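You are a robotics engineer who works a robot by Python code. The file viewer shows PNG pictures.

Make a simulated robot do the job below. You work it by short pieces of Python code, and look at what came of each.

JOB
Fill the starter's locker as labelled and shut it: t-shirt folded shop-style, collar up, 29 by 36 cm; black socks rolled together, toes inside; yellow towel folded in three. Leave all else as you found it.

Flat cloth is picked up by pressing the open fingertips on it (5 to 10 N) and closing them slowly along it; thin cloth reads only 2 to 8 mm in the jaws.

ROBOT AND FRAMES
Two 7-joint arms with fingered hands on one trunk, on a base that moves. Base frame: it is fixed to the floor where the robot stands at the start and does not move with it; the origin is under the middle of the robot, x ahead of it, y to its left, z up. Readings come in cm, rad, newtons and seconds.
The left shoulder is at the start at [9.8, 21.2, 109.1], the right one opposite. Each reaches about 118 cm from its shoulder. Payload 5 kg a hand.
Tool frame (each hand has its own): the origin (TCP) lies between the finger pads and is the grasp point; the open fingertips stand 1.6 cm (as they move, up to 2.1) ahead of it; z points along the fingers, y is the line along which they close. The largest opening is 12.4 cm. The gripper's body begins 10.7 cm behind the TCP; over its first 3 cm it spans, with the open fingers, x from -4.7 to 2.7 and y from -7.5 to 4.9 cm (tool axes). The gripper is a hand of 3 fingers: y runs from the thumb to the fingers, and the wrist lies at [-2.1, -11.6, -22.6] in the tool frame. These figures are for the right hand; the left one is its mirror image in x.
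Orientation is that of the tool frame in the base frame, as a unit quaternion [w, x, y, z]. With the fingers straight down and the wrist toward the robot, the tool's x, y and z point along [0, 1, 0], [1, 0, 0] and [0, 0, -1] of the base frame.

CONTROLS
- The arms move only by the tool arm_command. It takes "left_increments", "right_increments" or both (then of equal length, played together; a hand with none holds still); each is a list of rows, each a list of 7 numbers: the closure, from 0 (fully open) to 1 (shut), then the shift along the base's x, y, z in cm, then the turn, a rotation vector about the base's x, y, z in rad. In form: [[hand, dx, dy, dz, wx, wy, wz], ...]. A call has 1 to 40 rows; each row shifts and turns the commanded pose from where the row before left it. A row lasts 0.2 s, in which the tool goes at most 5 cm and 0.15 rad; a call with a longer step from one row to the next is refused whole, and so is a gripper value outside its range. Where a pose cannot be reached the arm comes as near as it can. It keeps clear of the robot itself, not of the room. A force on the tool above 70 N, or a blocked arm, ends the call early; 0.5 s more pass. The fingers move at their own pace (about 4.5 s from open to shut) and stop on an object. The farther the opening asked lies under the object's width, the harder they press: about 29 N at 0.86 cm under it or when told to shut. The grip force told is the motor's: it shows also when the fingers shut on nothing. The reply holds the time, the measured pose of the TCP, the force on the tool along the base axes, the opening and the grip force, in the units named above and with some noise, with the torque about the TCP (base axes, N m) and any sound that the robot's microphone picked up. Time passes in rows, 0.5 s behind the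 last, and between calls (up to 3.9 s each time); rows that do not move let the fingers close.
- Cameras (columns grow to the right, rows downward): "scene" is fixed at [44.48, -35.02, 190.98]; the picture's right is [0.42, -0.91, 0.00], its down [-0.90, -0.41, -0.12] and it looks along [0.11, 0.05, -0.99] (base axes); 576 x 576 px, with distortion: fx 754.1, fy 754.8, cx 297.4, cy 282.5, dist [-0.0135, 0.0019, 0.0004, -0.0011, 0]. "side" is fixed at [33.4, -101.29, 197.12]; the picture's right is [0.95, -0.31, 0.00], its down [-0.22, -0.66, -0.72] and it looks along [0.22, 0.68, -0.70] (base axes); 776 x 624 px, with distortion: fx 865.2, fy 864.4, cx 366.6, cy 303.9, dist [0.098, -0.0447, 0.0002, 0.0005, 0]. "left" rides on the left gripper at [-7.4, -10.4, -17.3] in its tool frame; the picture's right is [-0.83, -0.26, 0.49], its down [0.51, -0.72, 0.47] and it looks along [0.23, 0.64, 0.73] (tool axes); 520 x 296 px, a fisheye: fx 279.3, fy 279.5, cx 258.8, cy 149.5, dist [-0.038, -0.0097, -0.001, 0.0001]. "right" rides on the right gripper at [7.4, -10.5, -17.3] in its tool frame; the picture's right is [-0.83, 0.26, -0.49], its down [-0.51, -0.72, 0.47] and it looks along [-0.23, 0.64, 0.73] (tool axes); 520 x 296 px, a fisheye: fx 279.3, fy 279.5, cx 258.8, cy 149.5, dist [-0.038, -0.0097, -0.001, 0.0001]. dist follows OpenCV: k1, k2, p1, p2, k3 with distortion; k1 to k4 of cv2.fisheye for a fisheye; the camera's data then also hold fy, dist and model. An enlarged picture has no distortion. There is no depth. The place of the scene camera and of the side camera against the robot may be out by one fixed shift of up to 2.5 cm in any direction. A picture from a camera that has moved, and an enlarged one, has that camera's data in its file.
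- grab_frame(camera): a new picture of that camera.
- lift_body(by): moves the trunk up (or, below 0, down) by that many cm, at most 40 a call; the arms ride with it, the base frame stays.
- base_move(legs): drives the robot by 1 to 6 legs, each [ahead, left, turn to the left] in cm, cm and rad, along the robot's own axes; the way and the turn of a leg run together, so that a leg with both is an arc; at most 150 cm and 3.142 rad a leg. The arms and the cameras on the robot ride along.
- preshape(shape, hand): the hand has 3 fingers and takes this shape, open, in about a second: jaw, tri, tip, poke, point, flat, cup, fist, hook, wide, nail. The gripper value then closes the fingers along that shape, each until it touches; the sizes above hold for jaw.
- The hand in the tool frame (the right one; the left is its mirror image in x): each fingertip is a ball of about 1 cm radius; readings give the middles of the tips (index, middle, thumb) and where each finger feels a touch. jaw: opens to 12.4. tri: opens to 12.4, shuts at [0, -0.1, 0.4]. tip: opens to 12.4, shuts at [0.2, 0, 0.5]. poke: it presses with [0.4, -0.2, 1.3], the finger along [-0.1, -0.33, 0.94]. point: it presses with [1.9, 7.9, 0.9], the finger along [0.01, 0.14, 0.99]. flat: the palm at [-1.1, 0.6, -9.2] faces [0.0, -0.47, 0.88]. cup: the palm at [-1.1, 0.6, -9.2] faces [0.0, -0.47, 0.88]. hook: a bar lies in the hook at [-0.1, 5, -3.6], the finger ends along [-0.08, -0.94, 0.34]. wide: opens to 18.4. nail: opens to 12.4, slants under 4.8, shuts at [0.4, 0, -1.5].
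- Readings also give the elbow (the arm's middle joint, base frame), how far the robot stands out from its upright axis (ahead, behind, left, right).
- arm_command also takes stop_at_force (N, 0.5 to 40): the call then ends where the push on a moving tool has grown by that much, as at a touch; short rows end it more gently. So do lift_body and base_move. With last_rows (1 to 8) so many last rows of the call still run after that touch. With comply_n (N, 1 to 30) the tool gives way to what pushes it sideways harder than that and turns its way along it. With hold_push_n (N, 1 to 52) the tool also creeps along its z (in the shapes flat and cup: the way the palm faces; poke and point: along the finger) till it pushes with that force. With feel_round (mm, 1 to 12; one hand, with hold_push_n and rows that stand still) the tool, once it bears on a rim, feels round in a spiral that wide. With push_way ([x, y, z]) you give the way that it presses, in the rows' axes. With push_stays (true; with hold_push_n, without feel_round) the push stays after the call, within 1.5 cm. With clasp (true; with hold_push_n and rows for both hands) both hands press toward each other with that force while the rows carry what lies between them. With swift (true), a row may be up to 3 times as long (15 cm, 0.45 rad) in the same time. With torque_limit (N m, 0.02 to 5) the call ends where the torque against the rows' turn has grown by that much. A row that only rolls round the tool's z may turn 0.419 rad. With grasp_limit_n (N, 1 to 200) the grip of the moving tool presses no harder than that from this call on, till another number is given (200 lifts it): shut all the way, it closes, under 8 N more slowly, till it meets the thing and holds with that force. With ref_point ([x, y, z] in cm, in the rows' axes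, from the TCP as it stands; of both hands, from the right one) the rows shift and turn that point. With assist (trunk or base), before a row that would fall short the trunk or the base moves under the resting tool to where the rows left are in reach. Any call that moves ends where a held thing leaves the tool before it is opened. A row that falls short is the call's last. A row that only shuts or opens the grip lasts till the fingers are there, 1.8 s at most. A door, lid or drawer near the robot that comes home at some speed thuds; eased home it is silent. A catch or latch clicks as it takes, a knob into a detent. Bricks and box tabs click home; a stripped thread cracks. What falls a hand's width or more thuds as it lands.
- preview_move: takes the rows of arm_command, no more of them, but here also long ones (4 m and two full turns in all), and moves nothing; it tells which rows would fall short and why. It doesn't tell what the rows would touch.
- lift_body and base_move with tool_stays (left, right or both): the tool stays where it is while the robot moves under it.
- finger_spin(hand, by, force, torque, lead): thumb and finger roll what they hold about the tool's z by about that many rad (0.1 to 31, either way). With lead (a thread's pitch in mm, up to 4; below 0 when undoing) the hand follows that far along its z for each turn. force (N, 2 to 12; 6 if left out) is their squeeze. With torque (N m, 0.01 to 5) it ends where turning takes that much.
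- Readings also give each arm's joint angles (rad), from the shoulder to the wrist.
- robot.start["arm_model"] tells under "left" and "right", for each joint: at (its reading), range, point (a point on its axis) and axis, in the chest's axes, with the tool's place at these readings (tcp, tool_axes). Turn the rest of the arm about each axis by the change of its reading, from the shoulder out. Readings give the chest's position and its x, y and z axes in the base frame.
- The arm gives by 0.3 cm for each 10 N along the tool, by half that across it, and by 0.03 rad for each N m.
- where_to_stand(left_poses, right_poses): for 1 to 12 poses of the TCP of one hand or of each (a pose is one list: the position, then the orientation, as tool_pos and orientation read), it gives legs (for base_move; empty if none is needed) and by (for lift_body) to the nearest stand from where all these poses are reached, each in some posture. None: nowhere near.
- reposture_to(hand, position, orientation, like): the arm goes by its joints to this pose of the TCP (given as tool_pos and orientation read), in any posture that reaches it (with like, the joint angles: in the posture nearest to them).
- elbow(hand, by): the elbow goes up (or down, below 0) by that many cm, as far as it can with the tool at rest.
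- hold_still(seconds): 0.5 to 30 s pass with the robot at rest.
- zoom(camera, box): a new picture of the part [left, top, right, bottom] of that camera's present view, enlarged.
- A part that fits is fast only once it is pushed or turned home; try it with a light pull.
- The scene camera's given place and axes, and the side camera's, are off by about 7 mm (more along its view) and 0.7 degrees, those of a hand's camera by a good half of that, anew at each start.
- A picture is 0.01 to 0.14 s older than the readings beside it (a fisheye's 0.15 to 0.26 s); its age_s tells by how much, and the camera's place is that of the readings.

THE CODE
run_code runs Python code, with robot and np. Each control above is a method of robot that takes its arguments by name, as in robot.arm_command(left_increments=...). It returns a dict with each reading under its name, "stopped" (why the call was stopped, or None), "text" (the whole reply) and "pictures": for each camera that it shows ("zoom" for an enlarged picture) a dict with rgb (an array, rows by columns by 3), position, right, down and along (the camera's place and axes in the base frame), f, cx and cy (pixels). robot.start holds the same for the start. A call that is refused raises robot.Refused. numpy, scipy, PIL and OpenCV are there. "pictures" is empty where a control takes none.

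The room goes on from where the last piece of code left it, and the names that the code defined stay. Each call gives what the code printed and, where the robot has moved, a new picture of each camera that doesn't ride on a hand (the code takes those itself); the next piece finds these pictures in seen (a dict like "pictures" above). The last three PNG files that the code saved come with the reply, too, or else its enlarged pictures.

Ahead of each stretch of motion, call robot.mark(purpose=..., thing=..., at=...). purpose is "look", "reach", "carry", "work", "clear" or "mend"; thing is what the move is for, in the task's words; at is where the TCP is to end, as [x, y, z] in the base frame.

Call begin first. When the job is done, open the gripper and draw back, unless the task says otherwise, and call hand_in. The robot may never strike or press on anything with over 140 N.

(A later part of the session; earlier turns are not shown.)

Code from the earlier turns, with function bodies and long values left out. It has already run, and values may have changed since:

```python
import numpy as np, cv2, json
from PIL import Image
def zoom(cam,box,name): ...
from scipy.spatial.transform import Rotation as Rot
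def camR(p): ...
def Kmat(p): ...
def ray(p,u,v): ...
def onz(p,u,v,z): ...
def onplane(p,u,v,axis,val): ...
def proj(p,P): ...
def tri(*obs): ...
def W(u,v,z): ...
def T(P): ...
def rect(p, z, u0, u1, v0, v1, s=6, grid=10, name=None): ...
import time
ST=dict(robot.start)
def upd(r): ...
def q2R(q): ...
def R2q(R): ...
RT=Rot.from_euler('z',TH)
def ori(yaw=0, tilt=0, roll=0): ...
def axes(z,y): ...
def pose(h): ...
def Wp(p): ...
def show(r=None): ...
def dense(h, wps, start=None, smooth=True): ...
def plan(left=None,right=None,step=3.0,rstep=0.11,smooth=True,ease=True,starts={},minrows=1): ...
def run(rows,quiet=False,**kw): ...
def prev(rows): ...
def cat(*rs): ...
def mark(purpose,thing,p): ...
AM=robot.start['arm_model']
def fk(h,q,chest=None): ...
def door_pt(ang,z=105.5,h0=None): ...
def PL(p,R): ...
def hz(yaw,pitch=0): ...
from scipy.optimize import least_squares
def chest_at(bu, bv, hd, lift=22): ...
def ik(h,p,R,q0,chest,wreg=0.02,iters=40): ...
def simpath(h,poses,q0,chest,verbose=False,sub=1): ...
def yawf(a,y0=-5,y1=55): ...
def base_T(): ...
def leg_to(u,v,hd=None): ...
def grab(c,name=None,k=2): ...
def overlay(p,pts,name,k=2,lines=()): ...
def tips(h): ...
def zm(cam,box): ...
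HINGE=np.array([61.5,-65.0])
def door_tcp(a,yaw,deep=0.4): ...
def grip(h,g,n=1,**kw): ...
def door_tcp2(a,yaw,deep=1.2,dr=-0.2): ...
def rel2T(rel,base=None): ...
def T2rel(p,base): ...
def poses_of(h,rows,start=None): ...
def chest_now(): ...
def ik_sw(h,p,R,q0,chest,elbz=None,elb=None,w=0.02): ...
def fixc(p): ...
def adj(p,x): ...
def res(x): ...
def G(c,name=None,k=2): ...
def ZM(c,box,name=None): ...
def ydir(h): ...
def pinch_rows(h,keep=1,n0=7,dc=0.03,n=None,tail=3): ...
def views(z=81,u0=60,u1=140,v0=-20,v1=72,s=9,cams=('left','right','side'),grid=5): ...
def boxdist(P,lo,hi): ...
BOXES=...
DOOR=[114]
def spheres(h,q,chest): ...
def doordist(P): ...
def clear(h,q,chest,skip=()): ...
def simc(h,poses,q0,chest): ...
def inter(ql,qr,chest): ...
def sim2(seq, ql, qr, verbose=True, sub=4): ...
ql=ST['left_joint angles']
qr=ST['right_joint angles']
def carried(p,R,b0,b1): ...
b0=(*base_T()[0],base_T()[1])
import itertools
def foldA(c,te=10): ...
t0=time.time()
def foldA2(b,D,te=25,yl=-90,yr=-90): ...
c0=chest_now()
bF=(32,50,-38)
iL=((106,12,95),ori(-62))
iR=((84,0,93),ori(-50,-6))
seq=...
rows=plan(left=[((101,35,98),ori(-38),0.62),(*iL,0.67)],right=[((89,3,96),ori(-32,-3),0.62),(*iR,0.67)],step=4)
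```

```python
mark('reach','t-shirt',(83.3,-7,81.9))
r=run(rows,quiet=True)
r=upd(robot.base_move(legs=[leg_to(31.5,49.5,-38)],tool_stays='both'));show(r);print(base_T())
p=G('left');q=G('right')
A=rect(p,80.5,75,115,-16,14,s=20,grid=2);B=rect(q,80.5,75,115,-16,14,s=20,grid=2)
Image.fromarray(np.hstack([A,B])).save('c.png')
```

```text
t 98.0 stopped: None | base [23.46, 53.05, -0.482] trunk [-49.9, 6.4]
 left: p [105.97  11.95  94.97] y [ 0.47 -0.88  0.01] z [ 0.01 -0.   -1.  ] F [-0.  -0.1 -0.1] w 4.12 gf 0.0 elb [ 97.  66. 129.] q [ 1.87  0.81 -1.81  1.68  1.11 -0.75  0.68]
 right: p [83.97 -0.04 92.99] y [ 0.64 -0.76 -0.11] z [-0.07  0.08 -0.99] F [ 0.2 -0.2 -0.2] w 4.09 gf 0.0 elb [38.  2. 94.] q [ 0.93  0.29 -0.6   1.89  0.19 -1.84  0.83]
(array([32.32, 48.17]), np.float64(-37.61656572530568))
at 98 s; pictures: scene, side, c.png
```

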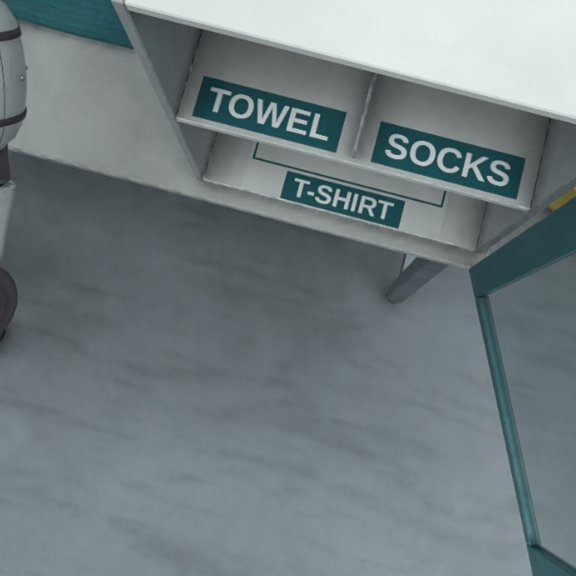

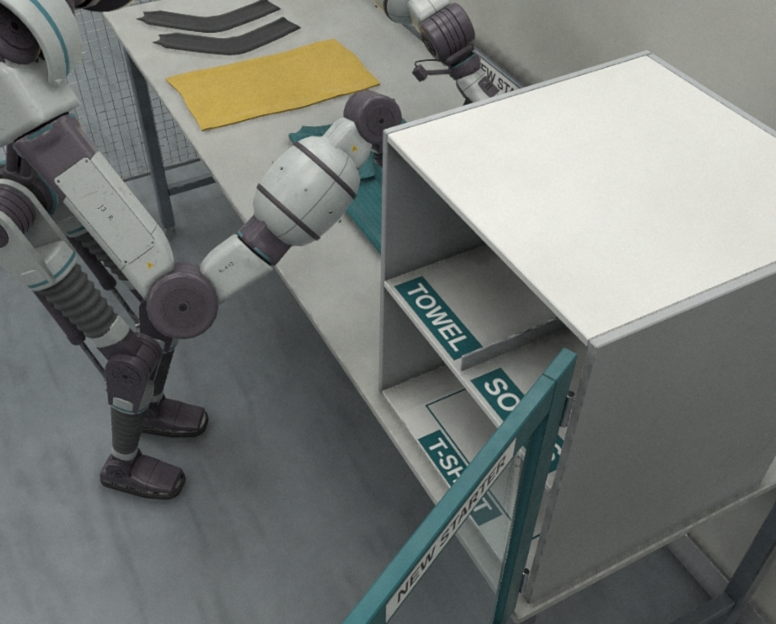

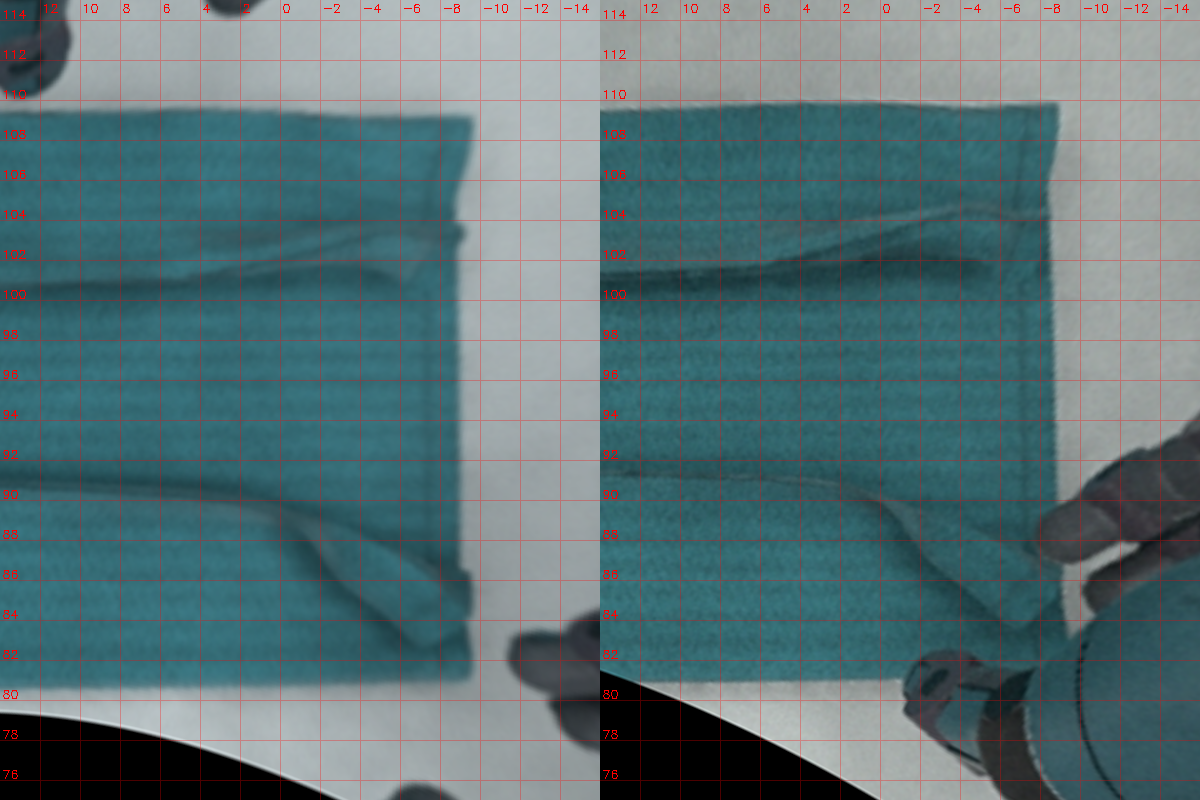

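```python
wl=[((106.5,0,90),ori(-82),0.67),((106.6,-6.3,83.3),ori(-90),0.67)];wr=[((83.8,-4,89),ori(-80,-2),0.67),((83.7,-6.3,83.3),ori(-90),0.67)]
rows=plan(left=wl,right=wr,step=3);prev(rows)
l2=[((106.6,-4.5,81.9),ori(-90)),((106.6,2,91),ori(-90,4)),((106.6,11,100),ori(-90,8)),((106.6,17,92),ori(-90,14)),((106.6,23,85.5),ori(-90,20))]
r2=[((83.7,p[1],p[2]),R) for p,R in l2]
prev(plan(left=wl+l2,right=wr+r2,step=4));
sim2([(chest_now(),a[:2],b[:2]) for a,b in zip(wl+l2,wr+r2)],ST['left_joint angles'],ST['right_joint angles']);
```

```text
preview 10 rows: every row is in reach
left fingertips at the last pose, as now bent (base frame): [[105.8, 9.2, 82.8], [108.2, 9.6, 82.9], [105.5, 15.5, 82.9]]
right fingertips at the last pose, as now bent (base frame): [[84.8, 5.5, 82.8], [82.5, 5.0, 82.8], [82.9, 11.5, 82.9]]
preview 20 rows: every row is in reach
left fingertips at the last pose, as now bent (base frame): [[100.7, 38.1, 86.1], [103.0, 38.5, 86.1], [100.4, 44.0, 84.0]]
right fingertips at the last pose, as now bent (base frame): [[79.7, 34.4, 86.0], [77.4, 33.9, 86.1], [77.9, 40.0, 84.0]]
   l [106.   0.  90.] err 0.0 q [ 1.8  0.5 -1.8  1.3  1.6 -0.6 -0.1] elb [ 96.  53. 126.] m0.77j3 {}
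   r [84. -4. 89.] err 0.0 q [ 0.8  0.1 -0.4  1.8 -0.3 -1.9  1. ] elb [42. 12. 90.] m0.11j6 {}
   inter (3.1, 'cam', 'cam')
   l [107.  -6.  83.] err 0.0 q [ 1.7  0.3 -1.7  0.9  1.8 -0.7 -0.5] elb [ 92.  44. 119.] m0.74j2 {}
   r [84. -6. 83.] err 0.0 q [ 0.7 -0.1 -0.2  1.7 -0.6 -1.7  1. ] elb [44. 21. 89.] m0.27j6 {}
   inter (2.5, 'cam', 'cam')
   l [107.  -4.  82.] err 0.0 q [ 1.6  0.4 -1.7  1.   1.8 -0.6 -0.5] elb [ 93.  46. 119.] m0.78j2 {}
   r [84. -4. 82.] err 0.0 q [ 0.7 -0.1 -0.3  1.7 -0.6 -1.7  1. ] elb [43. 22. 88.] m0.26j2 {}
   inter (2.5, 'cam', 'cam')
   l [107.   2.  91.] err 0.0 q [ 1.8  0.6 -1.7  1.3  1.7 -0.6 -0.3] elb [ 96.  56. 124.] m0.85j3 {}
   r [84.  2. 91.] err 0.0 q [ 0.7 -0.2 -0.3  1.8 -0.8 -1.9  0.9] elb [46. 27. 89.] m0.15j6 {}
   inter (2.5, 'cam', 'cam')
   l [107.  11. 100.] err 0.0 q [ 1.8  0.9 -1.7  1.6  1.8 -0.6 -0.3] elb [ 97.  68. 128.] m0.87j3 {}
   r [ 84.  11. 100.] err 0.1 q [ 0.7 -0.4 -0.5  1.9 -1.1 -2.   0.8] elb [49. 33. 91.] m0.02j2 {}
   inter (2.5, 'cam', 'cam')
   l [107.  17.  92.] err 0.0 q [ 1.7  1.  -1.6  1.6  1.8 -0.5 -0.5] elb [ 95.  74. 124.] m0.89j4 {}
   r [84. 17. 92.] err 0.0 q [ 0.5 -0.4 -0.6  1.8 -1.2 -1.9  1. ] elb [44. 36. 88.] m0.04j2 {}
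   inter (2.5, 'cam', 'cam')
   l [107.  23.  86.] err 0.0 q [ 1.4  1.1 -1.5  1.6  2.1 -0.4 -1. ] elb [ 92.  79. 119.] m0.73j5 {}
   r [84. 23. 86.] err 0.0 q [ 0.4 -0.4 -0.7  1.7 -1.3 -1.8  1.2] elb [40. 39. 88.] m0.05j2 {}
   inter (2.5, 'cam', 'cam')
at 98 s; pictures: scene, side
```

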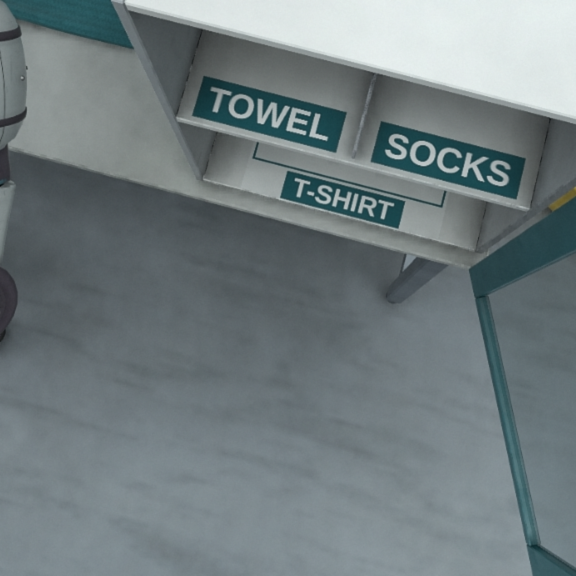

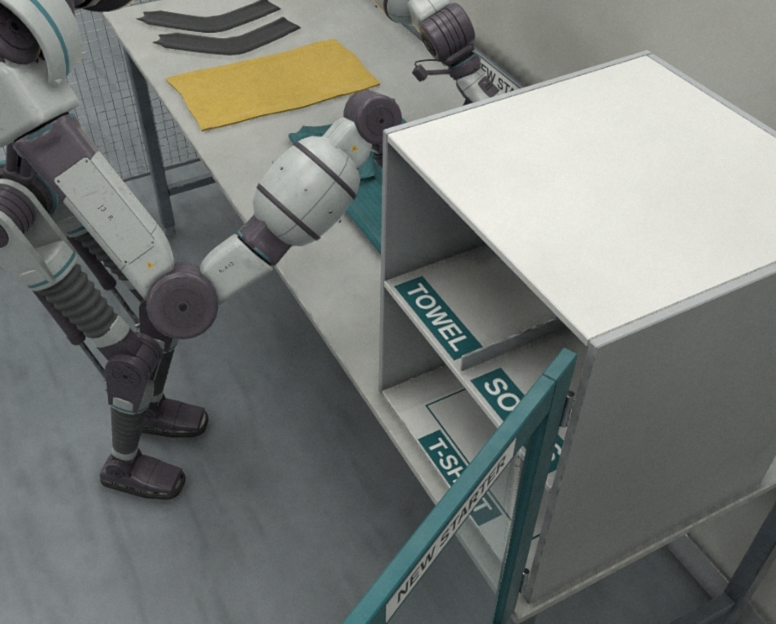

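```python
r=run(rows)
if not r['stopped']:
    r=run({h+'_increments':pinch_rows(h,keep=-0.8,n0=9,n=12) for h in('left','right')},hold_push_n=7)
    print(tips('left'),tips('right'))
    r=run(plan(left=[((106.6,-3.3,84),ori(-90,1)),((106.7,-0.5,88),ori(-90,3))],right=[((83.7,-3.3,84),ori(-90,1)),((83.6,-0.5,88),ori(-90,3))],step=1.6))
G('left','a.png');G('right','b.png');
```

```text
t 100.5 stopped: None | base [23.46, 53.05, -0.482] trunk [-49.9, 6.4]
 left: p [106.6   -6.31  83.26] y [ 0. -1.  0.] z [-0. -0. -1.] F [-0.1  0.2 -0.2] w 4.12 gf 0.1 elb [ 92.  44. 118.] q [ 1.63  0.34 -1.62  0.91  1.74 -0.7  -0.48]
 right: p [83.72 -6.32 83.34] y [ 0. -1. -0.] z [ 0.  0. -1.] F [0.6 0.3 0. ] w 4.09 gf 0.1 elb [40.  7. 92.] q [ 0.86  0.19 -0.6   1.66 -0.21 -1.89  1.33]
t 105.9 stopped: None | base [23.46, 53.05, -0.482] trunk [-49.9, 6.4]
 left: p [106.6   -4.82  81.96] y [ 0.   -1.    0.01] z [-0.   -0.01 -1.  ] F [-0.  -1.3  7.7] w 0.75 gf 29.0 elb [ 92.  46. 117.] q [ 1.61  0.37 -1.61  0.94  1.72 -0.68 -0.48]
 right: p [83.74 -4.66 81.78] y [ 0. -1.  0.] z [ 0.01 -0.   -1.  ] F [ 0.8 -1.   7.4] w 0.75 gf 29.5 elb [39.  8. 91.] q [ 0.84  0.18 -0.61  1.66 -0.23 -1.87  1.35]
[[105.7   -6.13  81.41]
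 [108.26  -6.11  81.58]
 [106.4   -3.95  81.75]] [[84.68 -5.89 81.4 ]
 [82.16 -5.78 81.39]
 [83.9  -4.04 81.74]]
t 108.4 stopped: None | base [23.47, 53.05, -0.482] trunk [-49.9, 6.4]
 left: p [106.78  -0.44  87.53] y [-0.   -1.    0.04] z [-0.   -0.04 -1.  ] F [-0.1  0.1 -0.3] w 0.29 gf 28.9 elb [ 95.  53. 121.] q [ 1.67  0.53 -1.62  1.18  1.69 -0.67 -0.39]
 right: p [83.61 -0.51 87.65] y [-0.   -1.    0.05] z [-0.01 -0.05 -1.  ] F [ 0.2 -0.  -0.3] w 0.7 gf 28.8 elb [42. 11. 91.] q [ 0.84  0.1  -0.61  1.76 -0.38 -2.01  1.26]
at 109 s; pictures: scene, side, a.png, b.png
```

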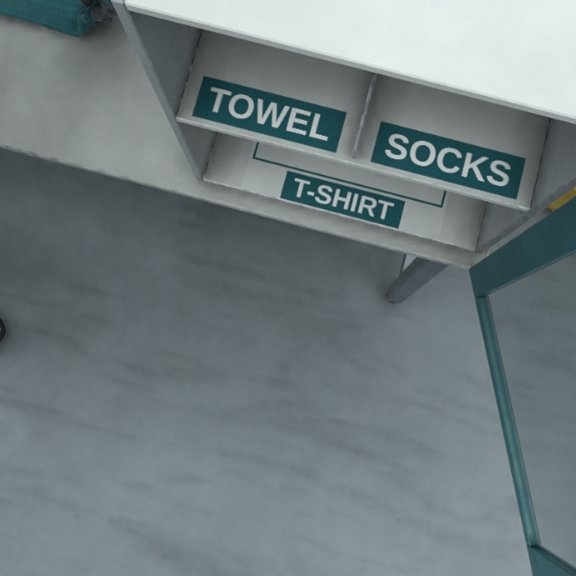

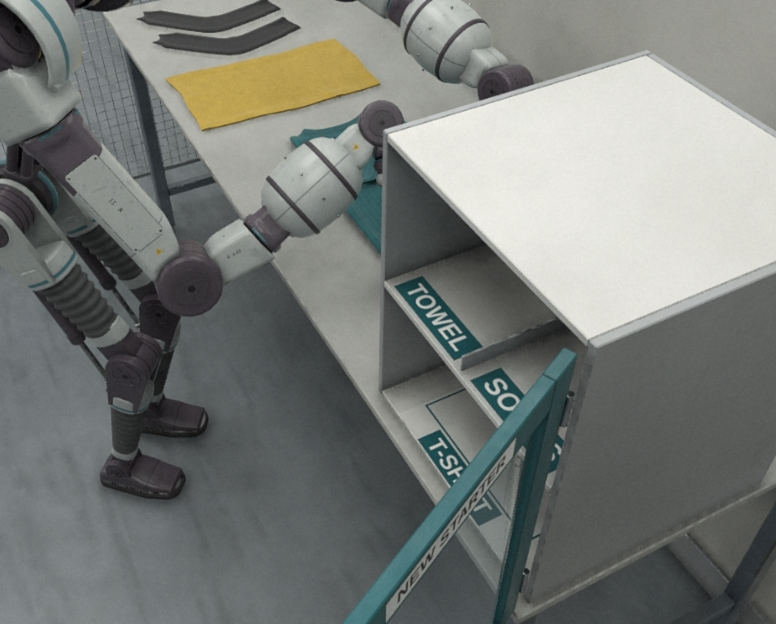

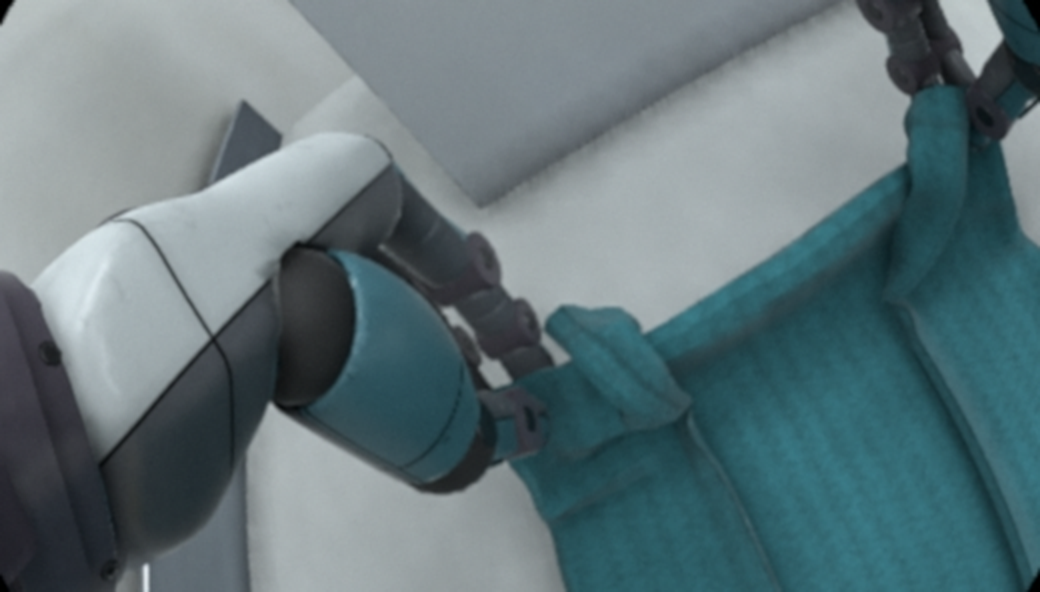

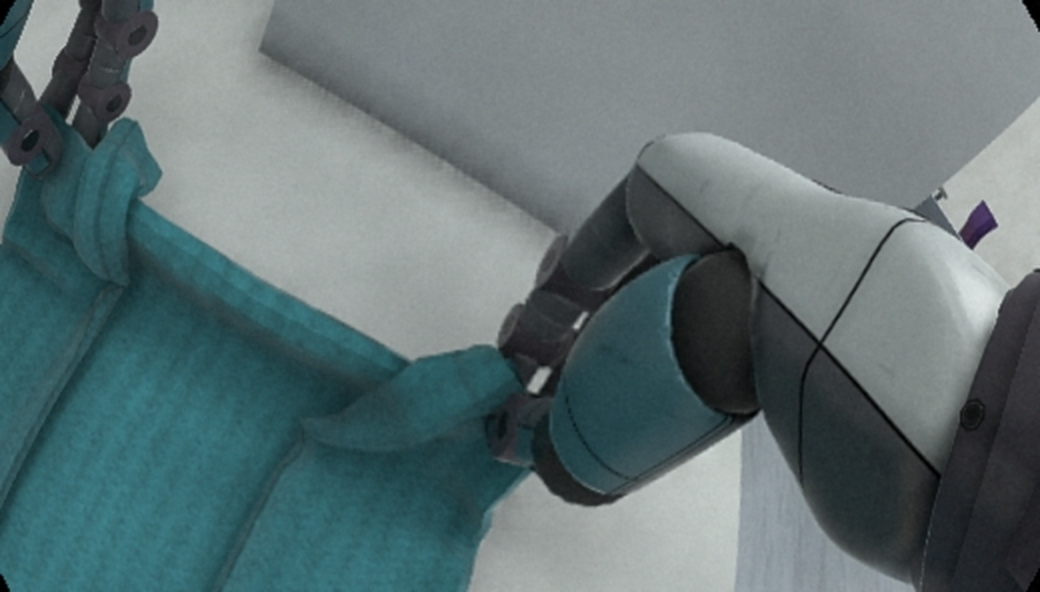

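```python
ZM('right',[0,20,110,160],'a.png');ZM('left',[230,120,370,280],'b.png');ZM('left',[420,0,520,160],'c.png')
l2=[((106.8,5,94),ori(-90,5)),((106.8,11,100),ori(-90,8)),((106.8,17,92),ori(-90,14)),((106.8,23,85.5),ori(-90,20))]
r2=[((83.6,p[1],p[2]),R) for p,R in l2]
prev(plan(left=l2,right=r2,step=3));
```

```text
preview 14 rows: every row is in reach
left fingertips at the last pose, as now bent (base frame): [[100.1, 39.7, 85.5], [102.8, 40.3, 85.4], [100.7, 42.0, 84.9]]
right fingertips at the last pose, as now bent (base frame): [[79.4, 35.9, 85.6], [77.1, 35.6, 85.5], [78.3, 37.7, 85.1]]
at 109 s; pictures: scene, side, a.png, b.png, c.png
```

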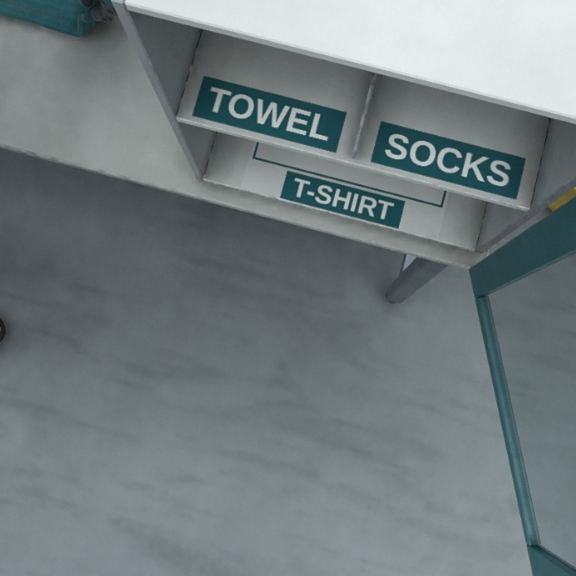

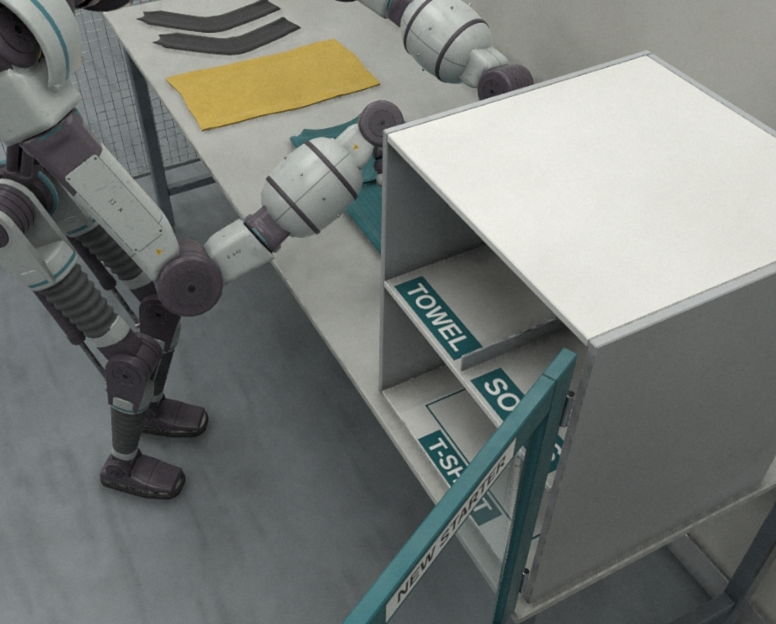

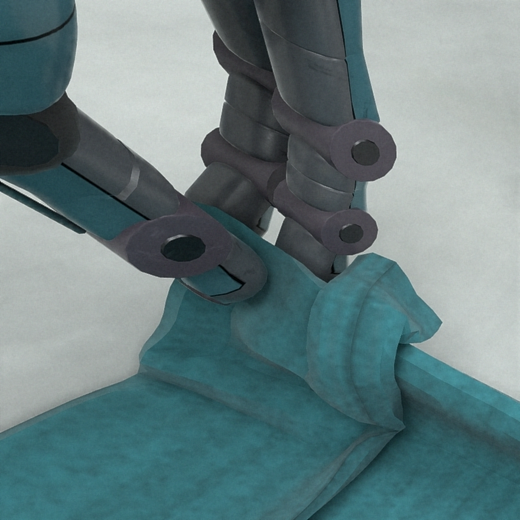

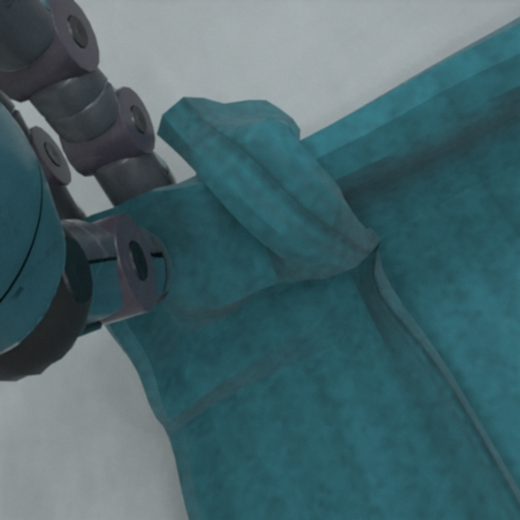

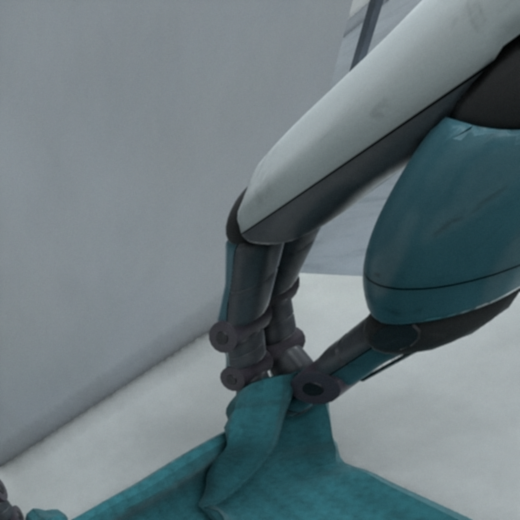

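```python
mark('work','t-shirt',(84.4,55,85.5))
r=run(plan(left=l2[:2],right=r2[:2],step=2.4))
if not r['stopped']:
    b,hd=base_T()
    r=upd(robot.base_move(legs=[leg_to(b[0]+0.4,b[1]+31)]));show(r)
G('left','a.png');G('right','b.png');ZM('side',[230,40,460,280],'c.png');
```

```text
t 110.8 stopped: None | base [23.47, 53.04, -0.482] trunk [-49.9, 6.4]
 left: p [106.76  11.04  99.93] y [-0.   -0.99  0.14] z [ 0.   -0.14 -0.99] F [-0.3 -0.2 -0.4] w 0.27 gf 28.9 elb [ 97.  68. 126.] q [ 1.77  0.86 -1.58  1.56  1.7  -0.69 -0.31]
 right: p [83.54 10.98 99.92] y [ 0.   -0.99  0.14] z [ 0.   -0.14 -0.99] F [ 0.9 -0.4 -0.6] w 0.7 gf 29.2 elb [49. 31. 91.] q [ 0.7  -0.35 -0.5   1.91 -1.03 -2.01  0.84]
t 114.2 stopped: None | base [19.2, 83.71, -0.485] trunk [-49.9, 6.4]
 left: p [107.59  42.33  99.96] y [-0.   -0.99  0.14] z [ 0.   -0.14 -0.99] F [-0.3 -0.1 -0.2] w 0.27 gf 29.0 elb [ 98.  99. 126.] q [ 1.77  0.86 -1.58  1.56  1.7  -0.69 -0.31]
 right: p [84.41 42.33 99.95] y [ 0.   -0.99  0.14] z [ 0.   -0.14 -0.99] F [ 0.5 -0.2 -0.6] w 0.7 gf 29.2 elb [50. 62. 91.] q [ 0.7  -0.35 -0.5   1.91 -1.03 -2.01  0.84]
at 114 s; pictures: scene, side, a.png, b.png, c.png
```

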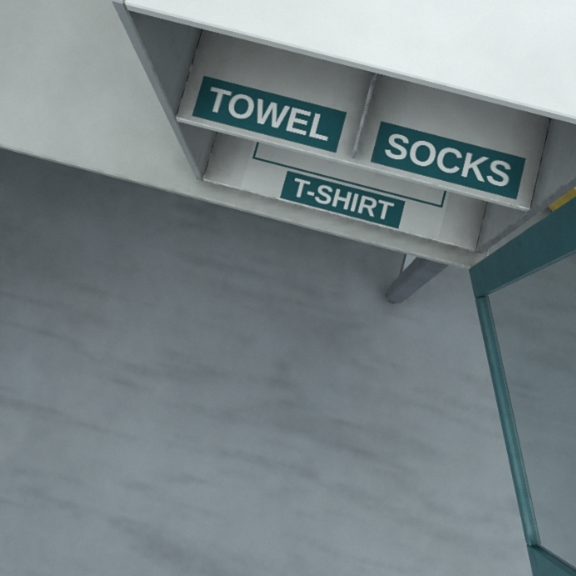

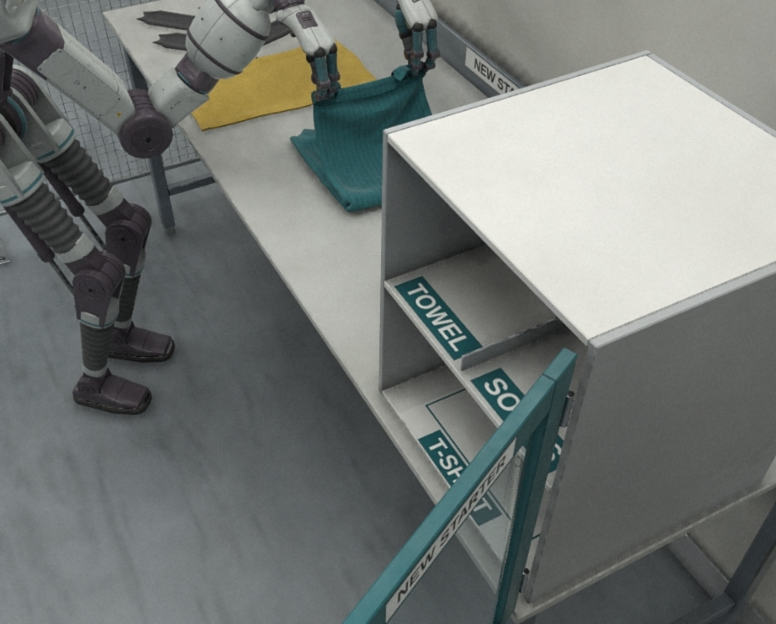

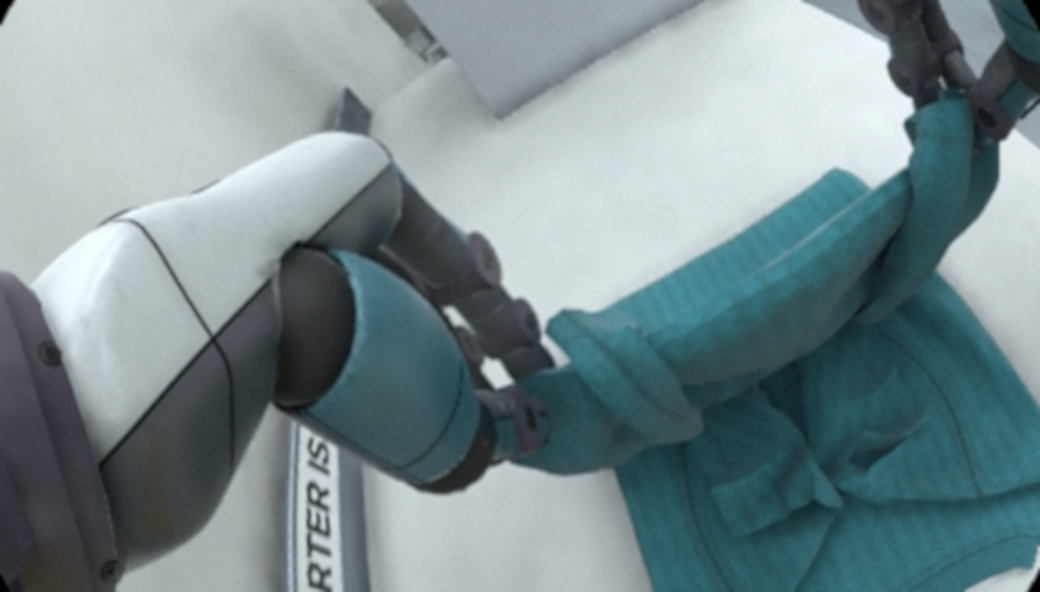

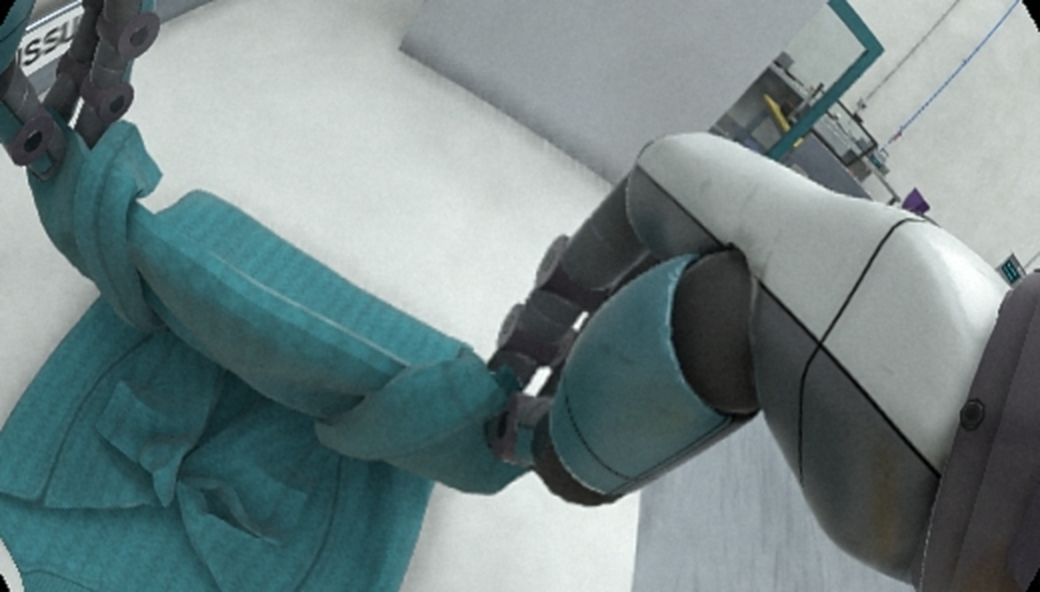

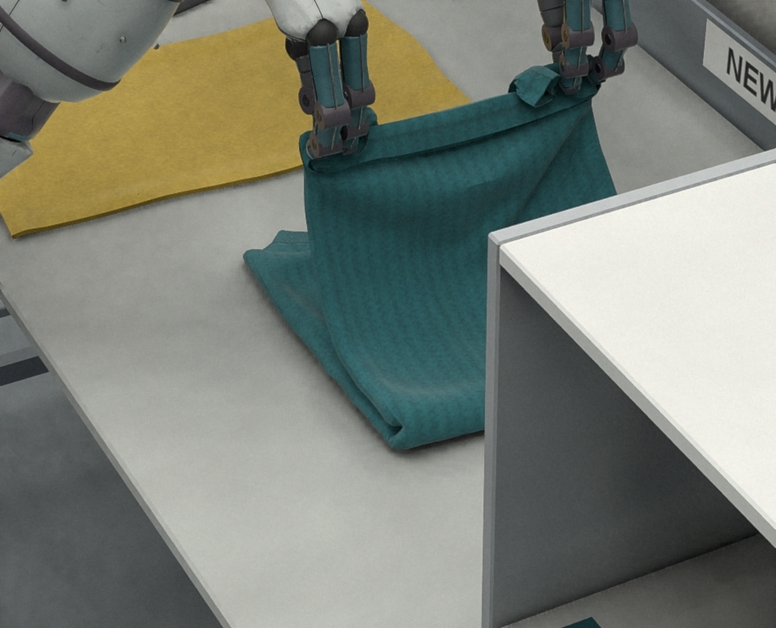

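```python
wl=[((107.4,49,93),ori(-90,14)),((107.2,54.5,85.8),ori(-90,22))];wr=[((84.3,49,93),ori(-90,14)),((84.2,54.5,85.8),ori(-90,22))]
rows=plan(left=wl,right=wr,step=2);prev(rows)
r=run(rows)
s_=ZM('side',[270,70,430,230],'a.png');rect(s_,80.8,72,118,15,70,s=14,grid=2.5,name='b.png')
p=G('left');q=G('right')
A=rect(p,81.5,72,118,15,70,s=10,grid=5);B=rect(q,81.5,72,118,15,70,s=10,grid=5)
Image.fromarray(np.hstack([A,B])).save('c.png')
```

```text
preview 11 rows: every row is in reach
left fingertips at the last pose, as now bent (base frame): [[95.0, 70.7, 85.7], [97.8, 71.3, 85.8], [95.6, 73.0, 85.2]]
right fingertips at the last pose, as now bent (base frame): [[74.5, 67.0, 85.9], [72.1, 66.7, 85.9], [73.4, 68.8, 85.5]]
t 116.8 stopped: None | base [19.2, 83.72, -0.485] trunk [-49.9, 6.4]
 left: p [107.17  54.43  85.8 ] y [ 0.   -0.93  0.37] z [ 0.   -0.37 -0.93] F [-0.3 -0.5 -0.2] w 0.26 gf 29.1 elb [ 92. 112. 117.] q [ 1.29  1.07 -1.35  1.62  2.11 -0.39 -0.99]
 right: p [84.16 54.46 85.78] y [-0.   -0.93  0.37] z [ 0.   -0.37 -0.93] F [ 0.5 -0.7  0.1] w 0.49 gf 29.5 elb [42. 63. 87.] q [ 0.56 -0.23 -0.89  1.7  -1.11 -2.01  1.3 ]
at 117 s; pictures: scene, side, a.png, b.png, c.png
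```

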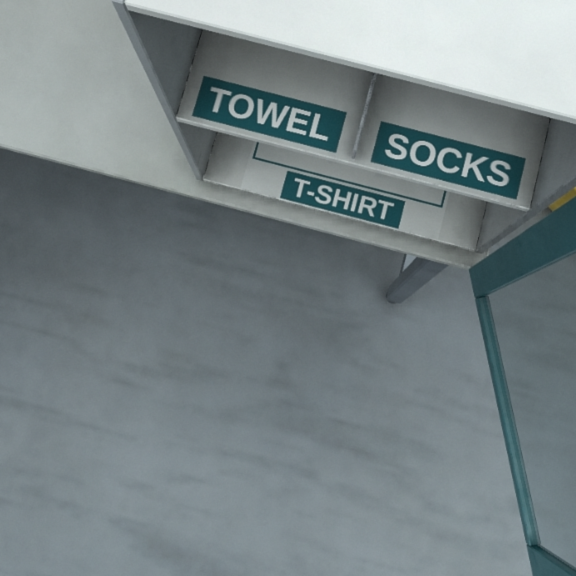

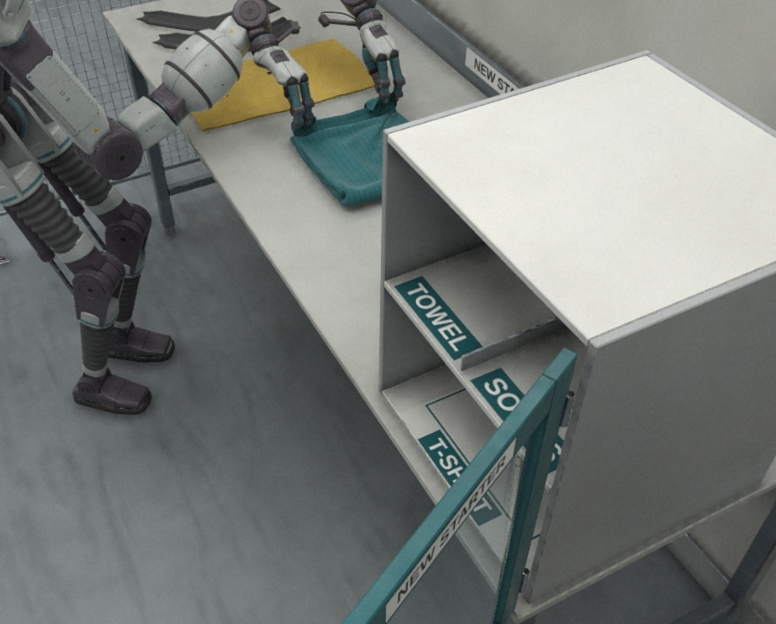

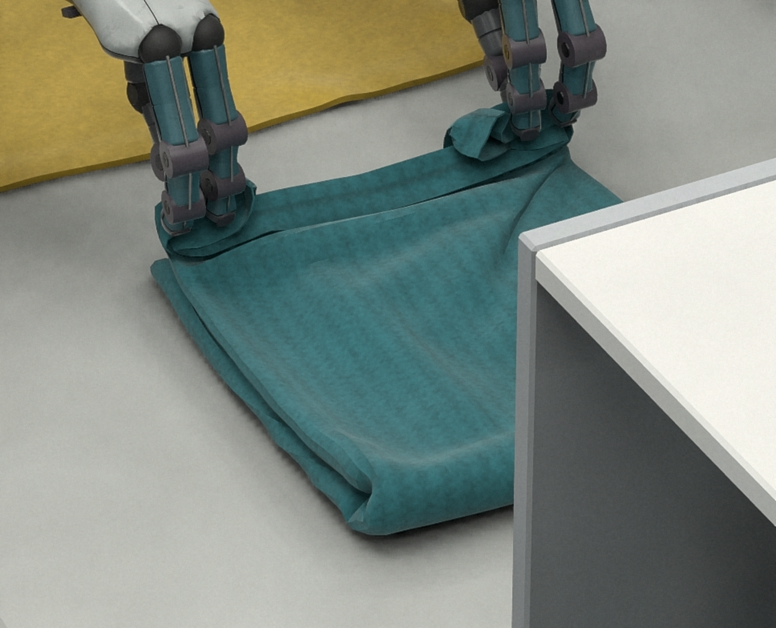

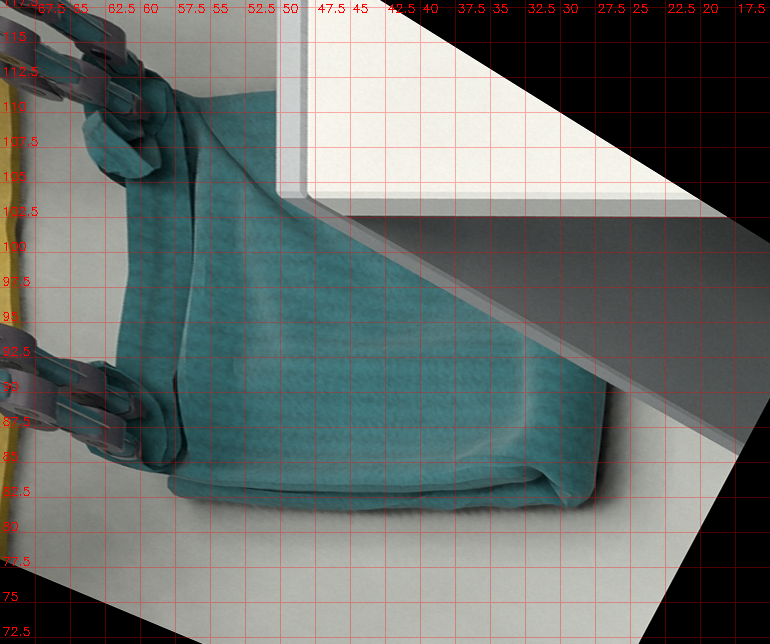

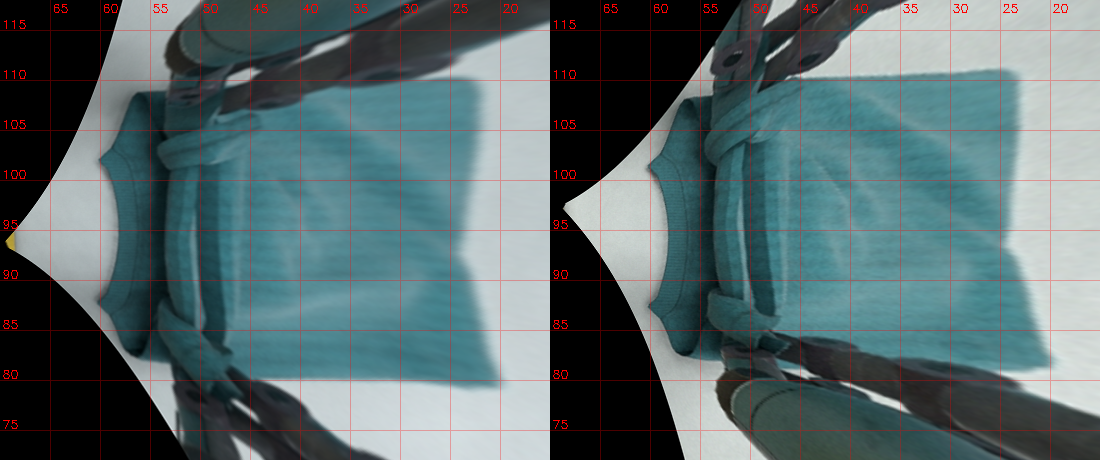

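```python
def spheres(h,q,chest):
    t,Rt,pts,axs=fk(h,q,chest);pts=T(pts);t=T(t);Rt=RT.inv().as_matrix()@Rt;ax6=T(axs[5]);ax4=T(axs[3])
    S=[];sh,el,wr=pts[1],pts[3],pts[5];e2=pts[4];d=(wr-e2)/np.linalg.norm(wr-e2)
    for k in np.linspace(0.2,0.9,6): S.append(('upper',sh+(el-sh)*k,6.0))
    for k in(-2.5,2.5): S.append(('elbow',el+ax4*k,6.8))
    S.append(('fore',(el+e2)/2,5))
    for k,r in((30,5),(21,7.1),(17.5,7.4),(14,7.1),(6,4.5)): S.append(('fore',wr-d*k,r))
    for k in(-1.2,1.2): S.append(('wrist',wr+ax6*k,5.9))
    m=1 if h=='right' else -1
    for nm,p,r in(('cam',(7.6,-11,-18.3),2.4),('hand',(-2,-7,-16.5),3.9),('hand',(-1,-2.5,-13),3.6),('hand',(-0.7,2,-10.5),3.2),('thumbbase',(0.3,-4.5,-8.5),2.3)):
        S.append((nm,t+Rt@np.array([p[0]*m,p[1],p[2]]),r))
    return S
def best_posture(h,p,R,chest,n=14,seed=0,prefer=None):
    lim=np.array(AM[h]['range']);out=[]
    for q0 in ([0.7,0.5,-0.3,1.8,0.6,-1.2,0.4],[1.8,0.6,-1.8,1.6,1.2,-1,1.0]):
        for ez in (90,100,110,120,130,140,150):
            q,e,pts=ik_sw(h,p,R,q0,chest,elbz=ez,w=0.05)
            if e<0.3:
                m=np.minimum(q-lim[:,0],lim[:,1]-q).min();cl=clear(h,q,chest)
                out.append((q,round(float(m),2),pts[3].round(0),min([9]+[v[0] for v in cl.values()])))
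    return out
for b in[(30,15,30),(30,22,25),(32,10,40),(28,28,15)]:
    c=chest_at(*b);print('base',b)
    Ls=best_posture('left',(84.8,30,82),ori(90),c);Rs=best_posture('right',(106.4,30,82),ori(90),c)
    cand=[(min(l[1]*20,r_[1]*20,l[3],r_[3]),l,r_) for l in Ls for r_ in Rs]
    cand.sort(key=lambda x:-x[0])
    for s_,l,r_ in cand[:2]: print('  ',round(s_,1),l,r_,inter(l[0],r_[0],c))
```

```text
base (30, 15, 30)
   3.1 (array([ 1.71,  0.  , -1.94,  1.68,  1.1 , -1.85,  2.81]), 0.16, array([ 66.,  56., 120.]), 9) (array([ 0.79,  0.15,  0.15,  1.52,  0.68, -1.7 , -1.05]), 0.3, array([69.,  4., 90.]), 3.1) (-3.0, 'cam', 'fore')
   3.1 (array([ 1.71,  0.  , -1.94,  1.68,  1.1 , -1.85,  2.81]), 0.16, array([ 66.,  56., 120.]), 9) (array([ 0.79,  0.16,  0.14,  1.52,  0.69, -1.7 , -1.04]), 0.31, array([69.,  4., 90.]), 3.1) (-2.8, 'cam', 'fore')
base (30, 22, 25)
   1.6 (array([ 1.71, -0.04, -1.94,  1.65,  1.18, -1.86,  2.92]), 0.08, array([ 70.,  58., 120.]), 9) (array([ 0.79,  0.16,  0.15,  1.53,  0.71, -1.75, -1.11]), 0.26, array([68.,  8., 90.]), 3.0) (-4.2, 'cam', 'fore')
   1.6 (array([ 1.71, -0.04, -1.94,  1.65,  1.18, -1.86,  2.92]), 0.08, array([ 70.,  58., 120.]), 9) (array([ 0.79,  0.16,  0.14,  1.53,  0.72, -1.74, -1.11]), 0.26, array([68.,  7., 90.]), 3.0) (-4.1, 'cam', 'fore')
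base (32, 10, 40)
   2.4 (array([ 1.71, -0.06, -1.95,  1.68,  1.04, -1.82,  2.71]), 0.18, array([ 62.,  54., 120.]), 9) (array([ 0.66,  0.37,  0.09,  1.64,  0.86, -1.56, -0.83]), 0.44, array([74., -5., 90.]), 2.4) (0.6, 'cam', 'fore')
   2.4 (array([ 1.71, -0.06, -1.95,  1.68,  1.04, -1.82,  2.71]), 0.18, array([ 62.,  54., 120.]), 9) (array([ 0.66,  0.37,  0.09,  1.64,  0.86, -1.56, -0.83]), 0.44, array([74., -5., 90.]), 2.4) (0.6, 'cam', 'fore')
base (28, 28, 15)
   1.0 (array([ 1.62,  0.04, -1.83,  1.61,  1.14, -1.96,  2.95]), 0.05, array([ 72.,  60., 116.]), 9) (array([ 0.9 ,  0.07,  0.11,  1.38,  0.66, -1.78, -1.24]), 0.23, array([66., 13., 92.]), 9) (-6.4, 'cam', 'fore')
   1.0 (array([ 1.62,  0.04, -1.83,  1.61,  1.14, -1.96,  2.95]), 0.05, array([ 72.,  60., 116.]), 9) (array([ 1.01,  0.54, -0.58,  1.38,  1.27, -1.34, -0.95]), 0.66, array([ 72.,  -6., 100.]), 9) (0.9, 'cam', 'fore')
at 117 s; pictures: none, as the robot has not moved
```

```python
BL={b:(np.array(v[0],float),np.array(v[1],float)) for b,v in BOXES.items()}
def sdbox(P,lo,hi):
    d=np.maximum(lo-P,P-hi);return np.linalg.norm(np.maximum(d,0),axis=1)+np.minimum(d.max(1),0)
def sarr(h,q,c):
    S=spheres(h,q,c);return np.array([s[1] for s in S]),np.array([s[2] for s in S]),[s[0] for s in S]
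def envd(P,r):
    D=[sdbox(P,*BL[b])-r for b in BL]
    a=np.radians(DOOR[0]);d=np.array([-np.sin(a),np.cos(a)]);n=np.array([np.cos(a),np.sin(a)]);x=P[:,:2]-HINGE
    D.append(sdbox(np.c_[x@d,x@n,P[:,2]],np.array([0,0,80.5]),np.array([44,2.3,134]))-r)
    return np.min(D,0)
def opt2(tl,tr,ql0,qr0,base,free_base=False,lift=22,me=4,mi=2,mj=0.3,extra=None,rw=30):
    limL=np.array(AM['left']['range']);limR=np.array(AM['right']['range'])
    def f(x):
        b=x[14:17] if free_base else base;c=chest_at(*b,lift=lift) if len(b)==3 else b;out=[];SS=[]
        for h,q,(p,R),lim,q0 in(('left',x[:7],tl,limL,ql0),('right',x[7:14],tr,limR,qr0)):
            t,Rt,pts,axs=fk(h,q,c);P,r,nm=sarr(h,q,c);SS.append((P,r))
            ee=envd(P,r);ee[-4:]+=2
            out+=[5*(Wp(p)-t),5*rw*Rot.from_matrix(R.as_matrix()@Rt.T).as_rotvec(),10*np.maximum(0,mj-np.minimum(q-lim[:,0],lim[:,1]-q)),np.maximum(0,me-ee),0.05*(q-np.array(q0))]
        D=np.linalg.norm(SS[0][0][:,None]-SS[1][0][None],axis=2)-SS[0][1][:,None]-SS[1][1][None]
        out.append(np.maximum(0,mi-D).ravel())
        if free_base: out.append([max(0,b[0]-31),0.01*(b[1]-base[1]),0.01*(b[2]-base[2])])
        if extra: out.append(extra(x,c))
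        return np.concatenate(out)
    x0=np.r_[ql0,qr0,base if free_base else []]
    s=least_squares(f,x0,max_nfev=60);x=s.x;b=x[14:17] if free_base else base;c=chest_at(*b,lift=lift) if len(b)==3 else b
    return x[:7],x[7:14],b,c,s.cost
def rep(ql,qr,c):
    for h,q in(('left',ql),('right',qr)):
        lim=np.array(AM[h]['range']);m=np.minimum(q-lim[:,0],lim[:,1]-q);t,Rt,pts,_=fk(h,q,c)
        print('  ',h,T(t),'q',q,'elb',T(pts[3]).round(0),'wr',T(pts[5]).round(1),'m%.2f j%d'%(m.min(),m.argmin()+1),clear(h,q,c))
    print('   inter',inter(ql,qr,c))
for b in[(30,10,40),(28,25,15),(25,0,50)]:
  for qr0 in ([1.01,0.54,-0.58,1.38,1.27,-1.34,-0.95],):
    a=opt2(((84.8,30,82),ori(90)),((106.4,30,82),ori(90)),[1.71,-0.06,-1.95,1.68,1.04,-1.82,2.71],qr0,b,True,me=5,mi=1.5,mj=0.45);print(a[2],a[4]);rep(a[0],a[1],a[3])
    a=opt2(((84.8,30,82),ori(90)),((106.4,30,82),ori(90)),[0.7,0.1,-0.3,1.68,-0.5,-1.7,1.0],qr0,b,True,me=5,mi=1.5,mj=0.45);print(a[2],a[4]);rep(a[0],a[1],a[3])
```

```text
[18.83  1.76 28.81] 0.010477645643477243
   left [84.8 30.  82. ] q [ 1.87  0.05 -2.1   1.41  1.21 -1.56  2.55] elb [ 55.  45. 127.] wr [ 82.7  18.4 104.6] m0.45 j2 {}
   right [106.4  30.   82. ] q [ 1.22  0.3  -0.49  0.89  1.08 -1.26 -0.97] elb [ 73.  -7. 104.] wr [108.5  18.4 104.5] m0.71 j2 {}
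   inter (1.5, 'cam', 'fore')
[17.88  4.53 37.58] 3.654602019047561
   left [84.79 30.01 82.  ] q [ 1.76 -0.14 -1.98  1.26  1.1  -1.64  2.44] elb [ 52.  45. 123.] wr [ 82.6  18.4 104.6] m0.26 j2 {}
   right [106.34  29.79  81.81] q [ 1.07  0.49 -0.31  1.06  1.09 -1.31 -0.94] elb [ 72.  -7. 102.] wr [108.5  18.2 104.4] m0.70 j6 {}
   inter (1.4, 'cam', 'fore')
[14.    6.69 21.97] 0.02308561375823891
   left [84.8 30.  82. ] q [ 1.86  0.05 -2.11  1.31  1.27 -1.56  2.56] elb [ 55.  45. 127.] wr [ 82.7  18.4 104.6] m0.45 j7 {}
   right [106.4  30.   82. ] q [ 1.53  0.25 -1.15  0.48  1.73 -1.07 -1.2 ] elb [ 71.  -3. 115.] wr [108.5  18.4 104.5] m0.45 j4 {}
   inter (1.5, 'wrist', 'fore')
[17.81 -8.81 29.29] 6.525331356392671
   left [84.77 30.05 81.96] q [ 0.9  -0.14 -0.48  1.37 -0.53 -1.85  1.37] elb [40. 19. 93.] wr [ 82.6  18.5 104.5] m0.15 j6 {}
   right [106.4   29.99  82.01] q [ 1.43  0.08 -0.4   0.44  0.96 -1.15 -1.11] elb [ 72.  -5. 112.] wr [108.5  18.4 104.6] m0.41 j4 {'lwall': (4.6, 'upper')}
   inter (1.2, 'wrist', 'fore')
[34.84 -5.74 50.83] 415.76860554076535
   left [84.8  30.01 82.  ] q [ 1.84 -0.03 -2.08  1.68  1.03 -1.6   2.54] elb [ 55.  46. 126.] wr [ 82.7  18.4 104.6] m0.38 j2 {}
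   right [106.42  29.84  82.08] q [ 0.92  0.93 -0.72  1.61  1.22 -0.93 -0.3 ] elb [ 95. -24. 107.] wr [108.5  18.3 104.6] m0.90 j4 {'lwall': (-6.0, 'upper'), 'top': (1.5, 'upper'), 'shelf': (-5.5, 'elbow'), 'back': (3.2, 'elbow')}
   inter (1.6, 'cam', 'cam')
[26.2  -1.44 38.07] 0.31641024706466664
   left [84.79 30.02 82.  ] q [ 1.86  0.02 -2.09  1.55  1.13 -1.58  2.57] elb [ 56.  46. 127.] wr [ 82.6  18.5 104.6] m0.42 j2 {}
   right [106.42  29.97  82.  ] q [ 0.94  0.27 -0.08  1.28  0.78 -1.45 -0.87] elb [74. -7. 95.] wr [108.6  18.4 104.5] m0.55 j6 {'lwall': (4.8, 'upper'), 'shelf': (4.9, 'upper')}
   inter (0.9, 'cam', 'fore')
at 117 s; pictures: none, as the robot has not moved
```

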